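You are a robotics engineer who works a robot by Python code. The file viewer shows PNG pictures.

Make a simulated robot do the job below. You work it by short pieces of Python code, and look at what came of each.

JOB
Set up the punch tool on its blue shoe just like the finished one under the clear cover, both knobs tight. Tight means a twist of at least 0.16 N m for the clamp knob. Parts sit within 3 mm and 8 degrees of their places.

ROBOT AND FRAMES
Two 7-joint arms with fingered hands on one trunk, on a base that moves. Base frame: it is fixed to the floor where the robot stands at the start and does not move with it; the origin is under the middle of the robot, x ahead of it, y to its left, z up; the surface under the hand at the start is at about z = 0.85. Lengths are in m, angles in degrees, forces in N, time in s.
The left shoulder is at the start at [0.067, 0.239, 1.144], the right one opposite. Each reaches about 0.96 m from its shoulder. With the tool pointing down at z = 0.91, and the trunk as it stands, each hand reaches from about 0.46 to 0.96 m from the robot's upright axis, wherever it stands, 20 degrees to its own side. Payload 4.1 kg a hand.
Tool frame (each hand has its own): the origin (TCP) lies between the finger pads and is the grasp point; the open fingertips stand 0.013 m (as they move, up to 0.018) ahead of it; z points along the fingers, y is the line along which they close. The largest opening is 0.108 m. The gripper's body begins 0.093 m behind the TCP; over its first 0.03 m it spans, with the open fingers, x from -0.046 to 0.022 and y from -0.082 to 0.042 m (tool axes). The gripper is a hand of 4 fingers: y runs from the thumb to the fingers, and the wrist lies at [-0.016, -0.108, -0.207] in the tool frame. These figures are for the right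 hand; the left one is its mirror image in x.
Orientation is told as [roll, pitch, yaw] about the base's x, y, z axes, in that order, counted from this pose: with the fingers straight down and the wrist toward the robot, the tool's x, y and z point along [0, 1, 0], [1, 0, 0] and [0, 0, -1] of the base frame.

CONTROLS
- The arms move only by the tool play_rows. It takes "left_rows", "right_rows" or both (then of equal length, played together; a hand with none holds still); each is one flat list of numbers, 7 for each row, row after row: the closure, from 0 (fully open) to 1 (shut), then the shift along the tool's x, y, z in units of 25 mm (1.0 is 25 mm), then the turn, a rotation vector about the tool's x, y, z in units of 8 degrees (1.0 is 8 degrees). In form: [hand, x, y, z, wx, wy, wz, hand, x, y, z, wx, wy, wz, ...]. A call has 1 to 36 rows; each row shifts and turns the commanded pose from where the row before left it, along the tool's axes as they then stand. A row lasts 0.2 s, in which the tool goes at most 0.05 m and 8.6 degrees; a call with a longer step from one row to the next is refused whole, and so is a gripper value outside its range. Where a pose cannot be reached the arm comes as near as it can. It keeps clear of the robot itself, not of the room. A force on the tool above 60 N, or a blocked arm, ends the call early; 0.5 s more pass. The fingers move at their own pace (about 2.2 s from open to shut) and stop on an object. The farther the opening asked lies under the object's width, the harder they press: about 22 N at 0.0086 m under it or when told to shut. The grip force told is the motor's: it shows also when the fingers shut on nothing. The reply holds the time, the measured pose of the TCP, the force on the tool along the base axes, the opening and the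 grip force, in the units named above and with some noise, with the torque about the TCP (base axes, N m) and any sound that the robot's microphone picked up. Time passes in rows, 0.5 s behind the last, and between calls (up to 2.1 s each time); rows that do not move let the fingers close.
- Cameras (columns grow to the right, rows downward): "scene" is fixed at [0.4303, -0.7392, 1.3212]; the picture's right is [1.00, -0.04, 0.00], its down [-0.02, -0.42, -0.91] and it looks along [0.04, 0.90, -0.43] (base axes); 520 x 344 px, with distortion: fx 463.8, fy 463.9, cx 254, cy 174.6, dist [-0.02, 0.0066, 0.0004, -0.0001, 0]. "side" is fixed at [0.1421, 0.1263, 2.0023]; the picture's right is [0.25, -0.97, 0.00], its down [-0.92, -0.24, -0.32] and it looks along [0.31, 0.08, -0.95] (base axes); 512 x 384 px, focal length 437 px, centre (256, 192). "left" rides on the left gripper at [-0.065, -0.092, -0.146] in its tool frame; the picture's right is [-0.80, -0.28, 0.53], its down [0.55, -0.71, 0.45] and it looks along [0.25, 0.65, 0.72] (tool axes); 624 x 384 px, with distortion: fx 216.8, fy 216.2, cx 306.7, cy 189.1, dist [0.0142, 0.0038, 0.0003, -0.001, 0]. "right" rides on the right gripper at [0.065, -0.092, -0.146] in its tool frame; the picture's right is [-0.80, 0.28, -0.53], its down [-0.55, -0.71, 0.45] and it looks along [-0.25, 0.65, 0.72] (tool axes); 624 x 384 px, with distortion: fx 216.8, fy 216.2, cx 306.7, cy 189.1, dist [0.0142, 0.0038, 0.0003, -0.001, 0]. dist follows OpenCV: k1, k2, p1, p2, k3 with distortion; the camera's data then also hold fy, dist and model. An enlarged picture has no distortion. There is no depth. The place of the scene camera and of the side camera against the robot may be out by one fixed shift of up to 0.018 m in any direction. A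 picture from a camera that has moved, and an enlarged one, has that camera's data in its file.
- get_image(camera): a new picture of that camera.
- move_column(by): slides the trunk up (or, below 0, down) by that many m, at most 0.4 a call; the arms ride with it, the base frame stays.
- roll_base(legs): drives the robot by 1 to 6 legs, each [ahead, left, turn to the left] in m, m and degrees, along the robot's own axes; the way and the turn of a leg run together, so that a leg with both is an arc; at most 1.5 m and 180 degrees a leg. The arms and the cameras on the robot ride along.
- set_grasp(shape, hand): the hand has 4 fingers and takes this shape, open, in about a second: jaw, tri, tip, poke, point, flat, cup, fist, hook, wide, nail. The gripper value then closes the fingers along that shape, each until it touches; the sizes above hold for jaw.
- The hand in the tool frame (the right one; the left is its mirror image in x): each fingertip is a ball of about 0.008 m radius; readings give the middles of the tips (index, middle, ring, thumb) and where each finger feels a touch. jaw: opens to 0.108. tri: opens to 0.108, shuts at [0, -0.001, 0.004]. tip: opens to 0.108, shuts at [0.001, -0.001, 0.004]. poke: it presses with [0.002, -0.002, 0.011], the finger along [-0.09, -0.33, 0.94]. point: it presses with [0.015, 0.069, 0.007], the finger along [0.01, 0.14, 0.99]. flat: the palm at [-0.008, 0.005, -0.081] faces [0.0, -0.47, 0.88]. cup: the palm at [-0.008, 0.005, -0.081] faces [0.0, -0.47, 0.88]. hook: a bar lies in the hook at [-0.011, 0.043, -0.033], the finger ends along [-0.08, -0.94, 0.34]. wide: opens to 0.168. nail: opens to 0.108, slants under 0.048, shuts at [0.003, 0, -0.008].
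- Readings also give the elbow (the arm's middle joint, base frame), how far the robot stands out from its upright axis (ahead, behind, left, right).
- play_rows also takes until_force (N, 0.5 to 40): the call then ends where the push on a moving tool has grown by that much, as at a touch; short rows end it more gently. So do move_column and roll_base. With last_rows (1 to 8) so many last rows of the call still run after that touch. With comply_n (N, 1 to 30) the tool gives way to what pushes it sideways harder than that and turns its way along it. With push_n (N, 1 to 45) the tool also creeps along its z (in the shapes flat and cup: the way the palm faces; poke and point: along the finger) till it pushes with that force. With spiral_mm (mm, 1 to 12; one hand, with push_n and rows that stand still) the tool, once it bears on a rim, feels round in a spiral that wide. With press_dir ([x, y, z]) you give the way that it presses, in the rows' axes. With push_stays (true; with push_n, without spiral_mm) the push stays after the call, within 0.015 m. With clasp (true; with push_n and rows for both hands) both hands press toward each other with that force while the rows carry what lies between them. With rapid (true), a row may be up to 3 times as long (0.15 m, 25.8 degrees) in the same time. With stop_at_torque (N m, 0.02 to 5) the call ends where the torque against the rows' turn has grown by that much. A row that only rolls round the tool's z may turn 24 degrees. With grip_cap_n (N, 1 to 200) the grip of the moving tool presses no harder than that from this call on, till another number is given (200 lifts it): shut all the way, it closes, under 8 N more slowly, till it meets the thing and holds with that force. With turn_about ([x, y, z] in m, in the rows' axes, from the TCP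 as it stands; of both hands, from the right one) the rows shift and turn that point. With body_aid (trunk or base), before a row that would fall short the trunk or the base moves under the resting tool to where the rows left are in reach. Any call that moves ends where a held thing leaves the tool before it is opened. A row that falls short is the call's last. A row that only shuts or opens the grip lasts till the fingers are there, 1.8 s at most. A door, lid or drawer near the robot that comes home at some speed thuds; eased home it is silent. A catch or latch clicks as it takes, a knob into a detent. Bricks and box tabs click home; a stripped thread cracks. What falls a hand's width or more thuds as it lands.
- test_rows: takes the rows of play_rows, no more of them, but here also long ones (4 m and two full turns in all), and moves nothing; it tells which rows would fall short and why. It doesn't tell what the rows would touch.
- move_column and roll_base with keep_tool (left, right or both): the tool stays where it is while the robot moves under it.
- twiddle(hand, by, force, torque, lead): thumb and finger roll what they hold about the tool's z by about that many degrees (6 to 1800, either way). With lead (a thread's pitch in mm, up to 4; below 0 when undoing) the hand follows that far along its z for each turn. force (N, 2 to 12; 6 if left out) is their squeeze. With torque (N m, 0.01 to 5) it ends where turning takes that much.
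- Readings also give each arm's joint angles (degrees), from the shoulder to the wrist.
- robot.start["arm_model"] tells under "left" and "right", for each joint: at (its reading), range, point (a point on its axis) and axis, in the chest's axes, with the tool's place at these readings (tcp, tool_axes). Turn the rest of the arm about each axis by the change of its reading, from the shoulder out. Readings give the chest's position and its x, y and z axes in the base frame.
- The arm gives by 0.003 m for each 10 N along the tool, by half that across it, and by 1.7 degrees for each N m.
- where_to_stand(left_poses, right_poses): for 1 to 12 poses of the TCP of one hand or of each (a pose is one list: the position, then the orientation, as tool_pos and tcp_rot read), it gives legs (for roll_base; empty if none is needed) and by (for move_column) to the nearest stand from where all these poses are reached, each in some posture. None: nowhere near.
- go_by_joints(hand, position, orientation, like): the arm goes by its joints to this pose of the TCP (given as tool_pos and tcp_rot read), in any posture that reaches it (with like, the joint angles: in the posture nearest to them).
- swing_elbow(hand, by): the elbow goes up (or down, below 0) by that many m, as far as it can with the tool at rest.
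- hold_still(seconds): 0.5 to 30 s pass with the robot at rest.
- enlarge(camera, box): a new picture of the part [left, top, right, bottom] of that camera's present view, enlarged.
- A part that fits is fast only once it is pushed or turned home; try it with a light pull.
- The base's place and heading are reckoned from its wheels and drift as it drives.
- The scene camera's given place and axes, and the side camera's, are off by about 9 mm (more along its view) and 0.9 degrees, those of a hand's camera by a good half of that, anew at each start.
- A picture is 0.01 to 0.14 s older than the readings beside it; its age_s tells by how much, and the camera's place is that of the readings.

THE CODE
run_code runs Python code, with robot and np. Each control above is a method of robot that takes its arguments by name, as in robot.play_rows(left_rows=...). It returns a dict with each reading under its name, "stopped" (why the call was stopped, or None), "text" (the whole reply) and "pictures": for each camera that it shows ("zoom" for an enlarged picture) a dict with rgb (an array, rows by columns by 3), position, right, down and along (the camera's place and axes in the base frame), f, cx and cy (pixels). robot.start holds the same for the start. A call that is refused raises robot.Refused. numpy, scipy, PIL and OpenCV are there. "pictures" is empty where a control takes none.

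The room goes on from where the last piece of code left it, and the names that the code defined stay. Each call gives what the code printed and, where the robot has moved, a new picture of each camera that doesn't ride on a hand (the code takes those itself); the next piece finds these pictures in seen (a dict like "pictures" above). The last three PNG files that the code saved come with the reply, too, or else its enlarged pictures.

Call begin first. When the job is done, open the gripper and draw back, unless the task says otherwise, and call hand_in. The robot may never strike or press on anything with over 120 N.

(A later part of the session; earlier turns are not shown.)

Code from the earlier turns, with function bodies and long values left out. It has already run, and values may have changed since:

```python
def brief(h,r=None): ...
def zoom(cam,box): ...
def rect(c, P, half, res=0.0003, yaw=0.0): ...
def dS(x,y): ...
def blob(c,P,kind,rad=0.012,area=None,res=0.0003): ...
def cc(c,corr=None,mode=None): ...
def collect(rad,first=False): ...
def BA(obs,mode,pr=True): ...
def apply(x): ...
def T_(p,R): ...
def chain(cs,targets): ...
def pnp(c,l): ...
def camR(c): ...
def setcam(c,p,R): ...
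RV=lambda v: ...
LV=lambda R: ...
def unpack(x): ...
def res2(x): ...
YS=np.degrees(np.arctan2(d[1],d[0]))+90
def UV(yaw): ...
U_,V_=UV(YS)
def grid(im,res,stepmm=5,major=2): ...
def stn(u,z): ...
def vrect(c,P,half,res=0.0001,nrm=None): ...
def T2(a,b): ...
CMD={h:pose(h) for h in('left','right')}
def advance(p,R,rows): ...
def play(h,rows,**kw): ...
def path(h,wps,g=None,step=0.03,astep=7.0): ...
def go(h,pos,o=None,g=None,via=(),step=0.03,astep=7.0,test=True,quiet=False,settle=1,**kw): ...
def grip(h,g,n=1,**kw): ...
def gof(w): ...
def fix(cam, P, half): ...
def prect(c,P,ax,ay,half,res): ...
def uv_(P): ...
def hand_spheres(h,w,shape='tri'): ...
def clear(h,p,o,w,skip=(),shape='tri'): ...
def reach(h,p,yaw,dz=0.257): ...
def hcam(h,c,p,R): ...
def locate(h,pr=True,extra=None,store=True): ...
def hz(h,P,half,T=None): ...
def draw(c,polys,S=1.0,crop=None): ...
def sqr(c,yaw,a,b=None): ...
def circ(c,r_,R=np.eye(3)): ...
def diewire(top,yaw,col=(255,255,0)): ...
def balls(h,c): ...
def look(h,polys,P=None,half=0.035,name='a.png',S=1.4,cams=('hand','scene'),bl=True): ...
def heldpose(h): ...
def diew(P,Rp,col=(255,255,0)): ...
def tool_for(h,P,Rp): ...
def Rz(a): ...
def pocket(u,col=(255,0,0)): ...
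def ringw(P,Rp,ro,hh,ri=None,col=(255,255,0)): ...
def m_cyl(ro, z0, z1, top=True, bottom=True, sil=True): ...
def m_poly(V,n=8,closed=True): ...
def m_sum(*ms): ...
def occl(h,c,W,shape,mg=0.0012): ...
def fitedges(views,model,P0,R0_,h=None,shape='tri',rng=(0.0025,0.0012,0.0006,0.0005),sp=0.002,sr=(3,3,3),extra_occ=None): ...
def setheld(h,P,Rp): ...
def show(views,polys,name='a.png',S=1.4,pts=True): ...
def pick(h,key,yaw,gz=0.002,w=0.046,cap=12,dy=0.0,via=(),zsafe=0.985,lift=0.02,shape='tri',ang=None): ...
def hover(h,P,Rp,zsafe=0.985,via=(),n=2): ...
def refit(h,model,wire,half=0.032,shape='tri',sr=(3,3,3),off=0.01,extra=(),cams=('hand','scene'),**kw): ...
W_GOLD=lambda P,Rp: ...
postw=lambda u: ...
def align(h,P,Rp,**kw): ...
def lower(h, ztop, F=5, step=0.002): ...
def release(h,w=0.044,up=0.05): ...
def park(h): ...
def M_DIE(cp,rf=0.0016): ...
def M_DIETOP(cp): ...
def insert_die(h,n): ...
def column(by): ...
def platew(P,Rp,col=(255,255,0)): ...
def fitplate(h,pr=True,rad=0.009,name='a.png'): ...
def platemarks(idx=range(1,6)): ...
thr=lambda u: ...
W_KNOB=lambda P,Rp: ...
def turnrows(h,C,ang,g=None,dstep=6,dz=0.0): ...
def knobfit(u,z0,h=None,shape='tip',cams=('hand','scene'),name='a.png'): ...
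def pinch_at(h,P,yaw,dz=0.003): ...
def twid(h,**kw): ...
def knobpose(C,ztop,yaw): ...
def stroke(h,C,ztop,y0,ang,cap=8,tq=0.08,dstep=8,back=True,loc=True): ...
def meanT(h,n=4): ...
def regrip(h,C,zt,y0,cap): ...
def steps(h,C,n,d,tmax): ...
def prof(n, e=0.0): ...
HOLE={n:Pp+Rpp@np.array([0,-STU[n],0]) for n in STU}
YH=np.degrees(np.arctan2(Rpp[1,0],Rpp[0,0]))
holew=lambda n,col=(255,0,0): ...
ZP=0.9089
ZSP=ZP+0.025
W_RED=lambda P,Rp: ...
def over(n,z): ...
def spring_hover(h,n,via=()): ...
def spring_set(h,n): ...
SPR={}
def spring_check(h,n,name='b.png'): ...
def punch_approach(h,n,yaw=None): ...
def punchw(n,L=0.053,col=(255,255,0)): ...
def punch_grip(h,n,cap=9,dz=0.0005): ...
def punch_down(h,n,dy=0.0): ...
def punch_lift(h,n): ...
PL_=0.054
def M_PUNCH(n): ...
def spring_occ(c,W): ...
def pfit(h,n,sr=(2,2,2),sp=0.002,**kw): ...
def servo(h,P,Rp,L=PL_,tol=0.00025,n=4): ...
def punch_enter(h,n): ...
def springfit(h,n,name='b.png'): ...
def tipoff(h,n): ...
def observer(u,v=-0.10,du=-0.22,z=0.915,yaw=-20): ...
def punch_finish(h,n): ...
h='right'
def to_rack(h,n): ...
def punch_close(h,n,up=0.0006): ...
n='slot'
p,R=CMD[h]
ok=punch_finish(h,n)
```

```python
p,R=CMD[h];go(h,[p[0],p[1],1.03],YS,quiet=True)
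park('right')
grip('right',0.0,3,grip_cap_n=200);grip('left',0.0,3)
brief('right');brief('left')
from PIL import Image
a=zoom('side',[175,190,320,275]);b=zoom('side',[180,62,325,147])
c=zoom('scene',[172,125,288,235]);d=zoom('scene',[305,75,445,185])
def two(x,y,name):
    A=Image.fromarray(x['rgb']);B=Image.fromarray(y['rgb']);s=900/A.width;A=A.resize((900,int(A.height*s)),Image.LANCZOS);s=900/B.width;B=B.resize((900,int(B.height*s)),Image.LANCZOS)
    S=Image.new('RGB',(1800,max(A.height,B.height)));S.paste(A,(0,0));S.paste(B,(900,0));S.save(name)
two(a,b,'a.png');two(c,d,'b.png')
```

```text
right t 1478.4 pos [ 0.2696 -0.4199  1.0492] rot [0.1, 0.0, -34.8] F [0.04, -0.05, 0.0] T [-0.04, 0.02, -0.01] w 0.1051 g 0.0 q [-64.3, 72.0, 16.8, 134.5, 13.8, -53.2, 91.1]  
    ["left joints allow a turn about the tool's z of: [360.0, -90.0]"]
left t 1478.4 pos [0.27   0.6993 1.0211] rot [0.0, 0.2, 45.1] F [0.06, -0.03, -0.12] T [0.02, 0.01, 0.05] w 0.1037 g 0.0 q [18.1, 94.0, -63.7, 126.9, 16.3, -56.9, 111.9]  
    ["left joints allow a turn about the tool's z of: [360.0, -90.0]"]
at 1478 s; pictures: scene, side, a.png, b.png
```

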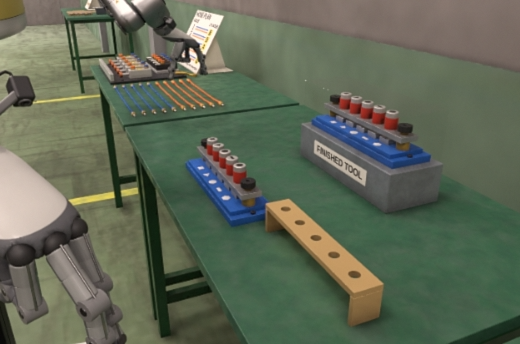

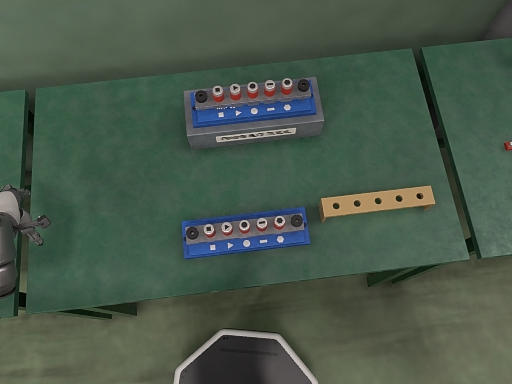

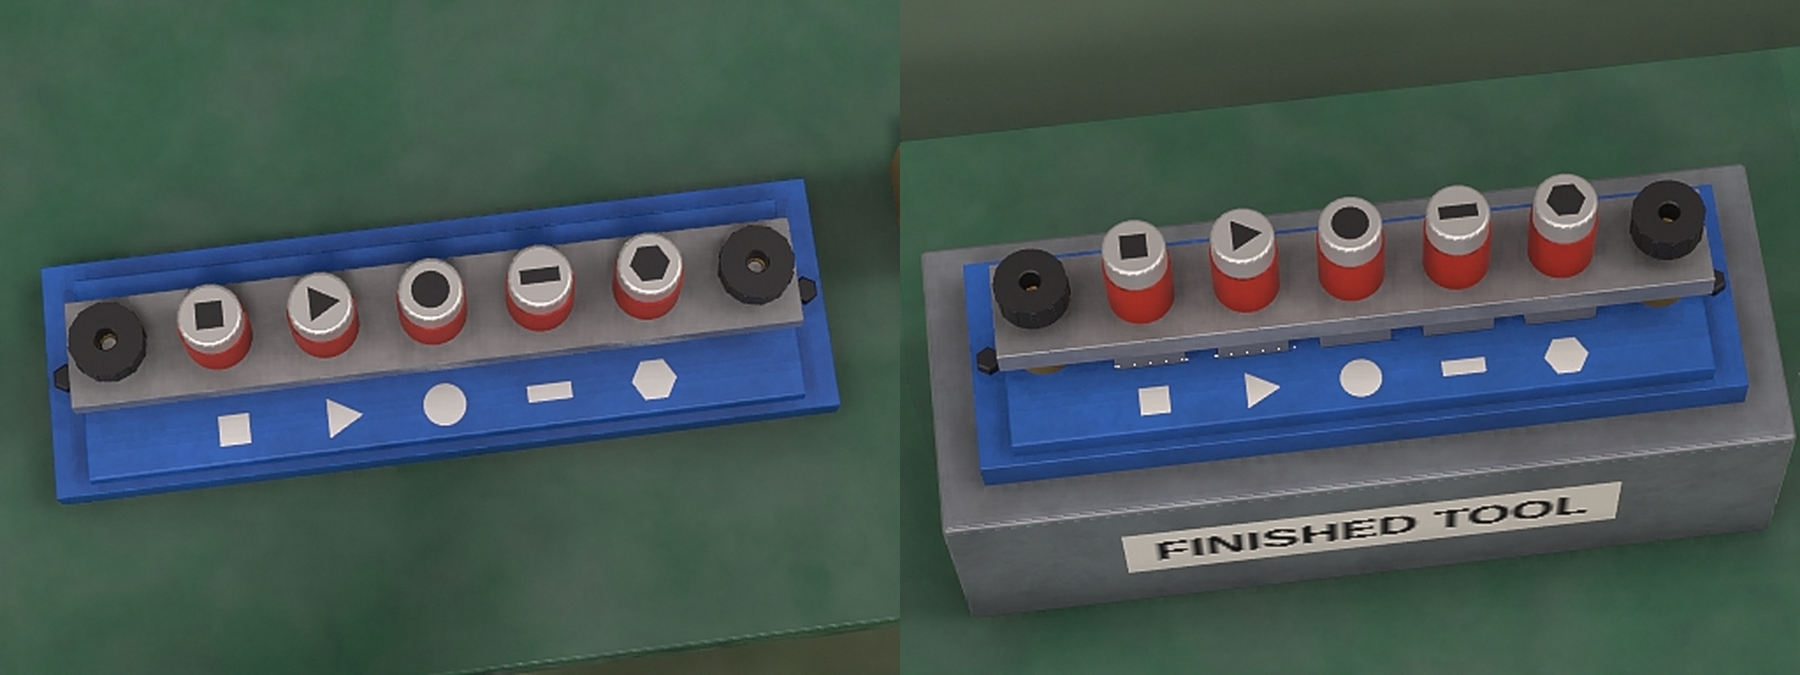

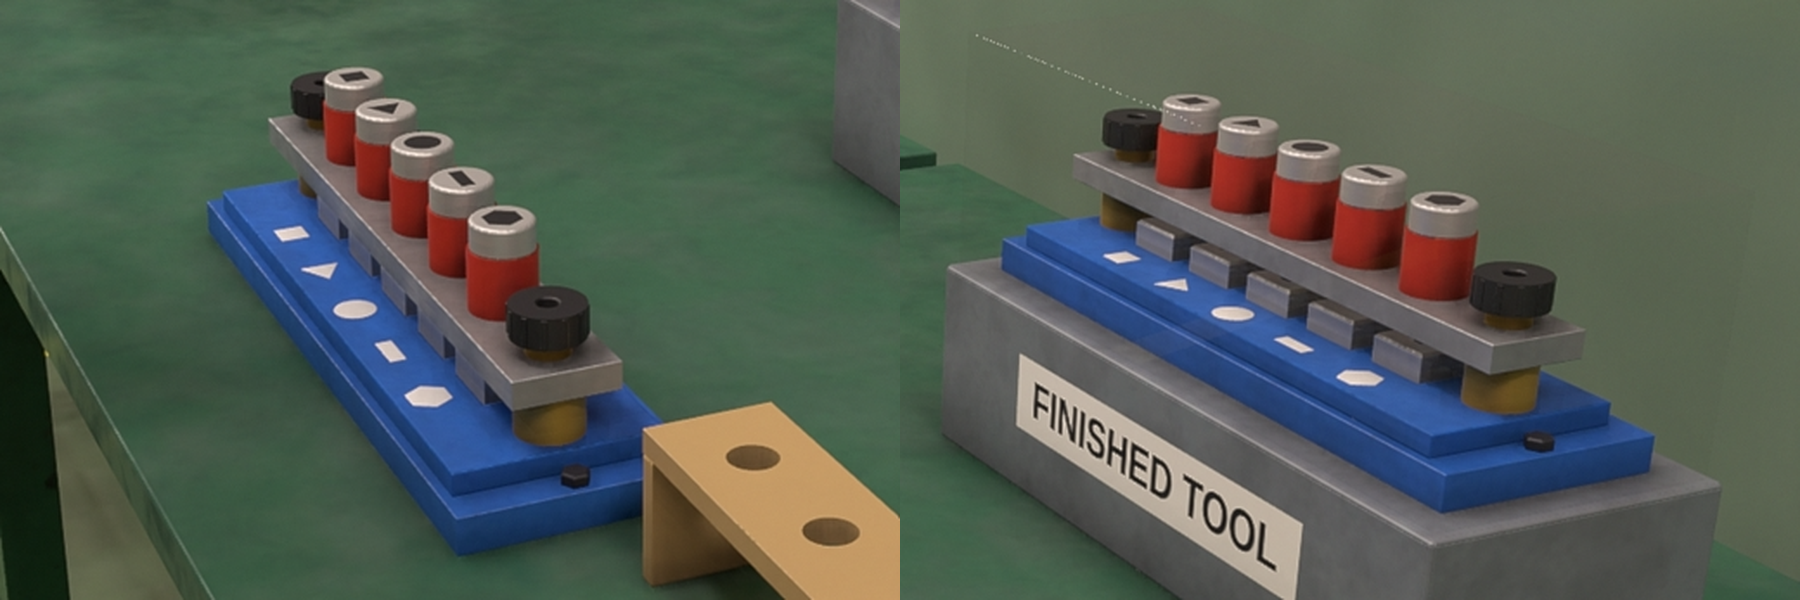

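Request:
hand_in()

```text
Handed in.
```

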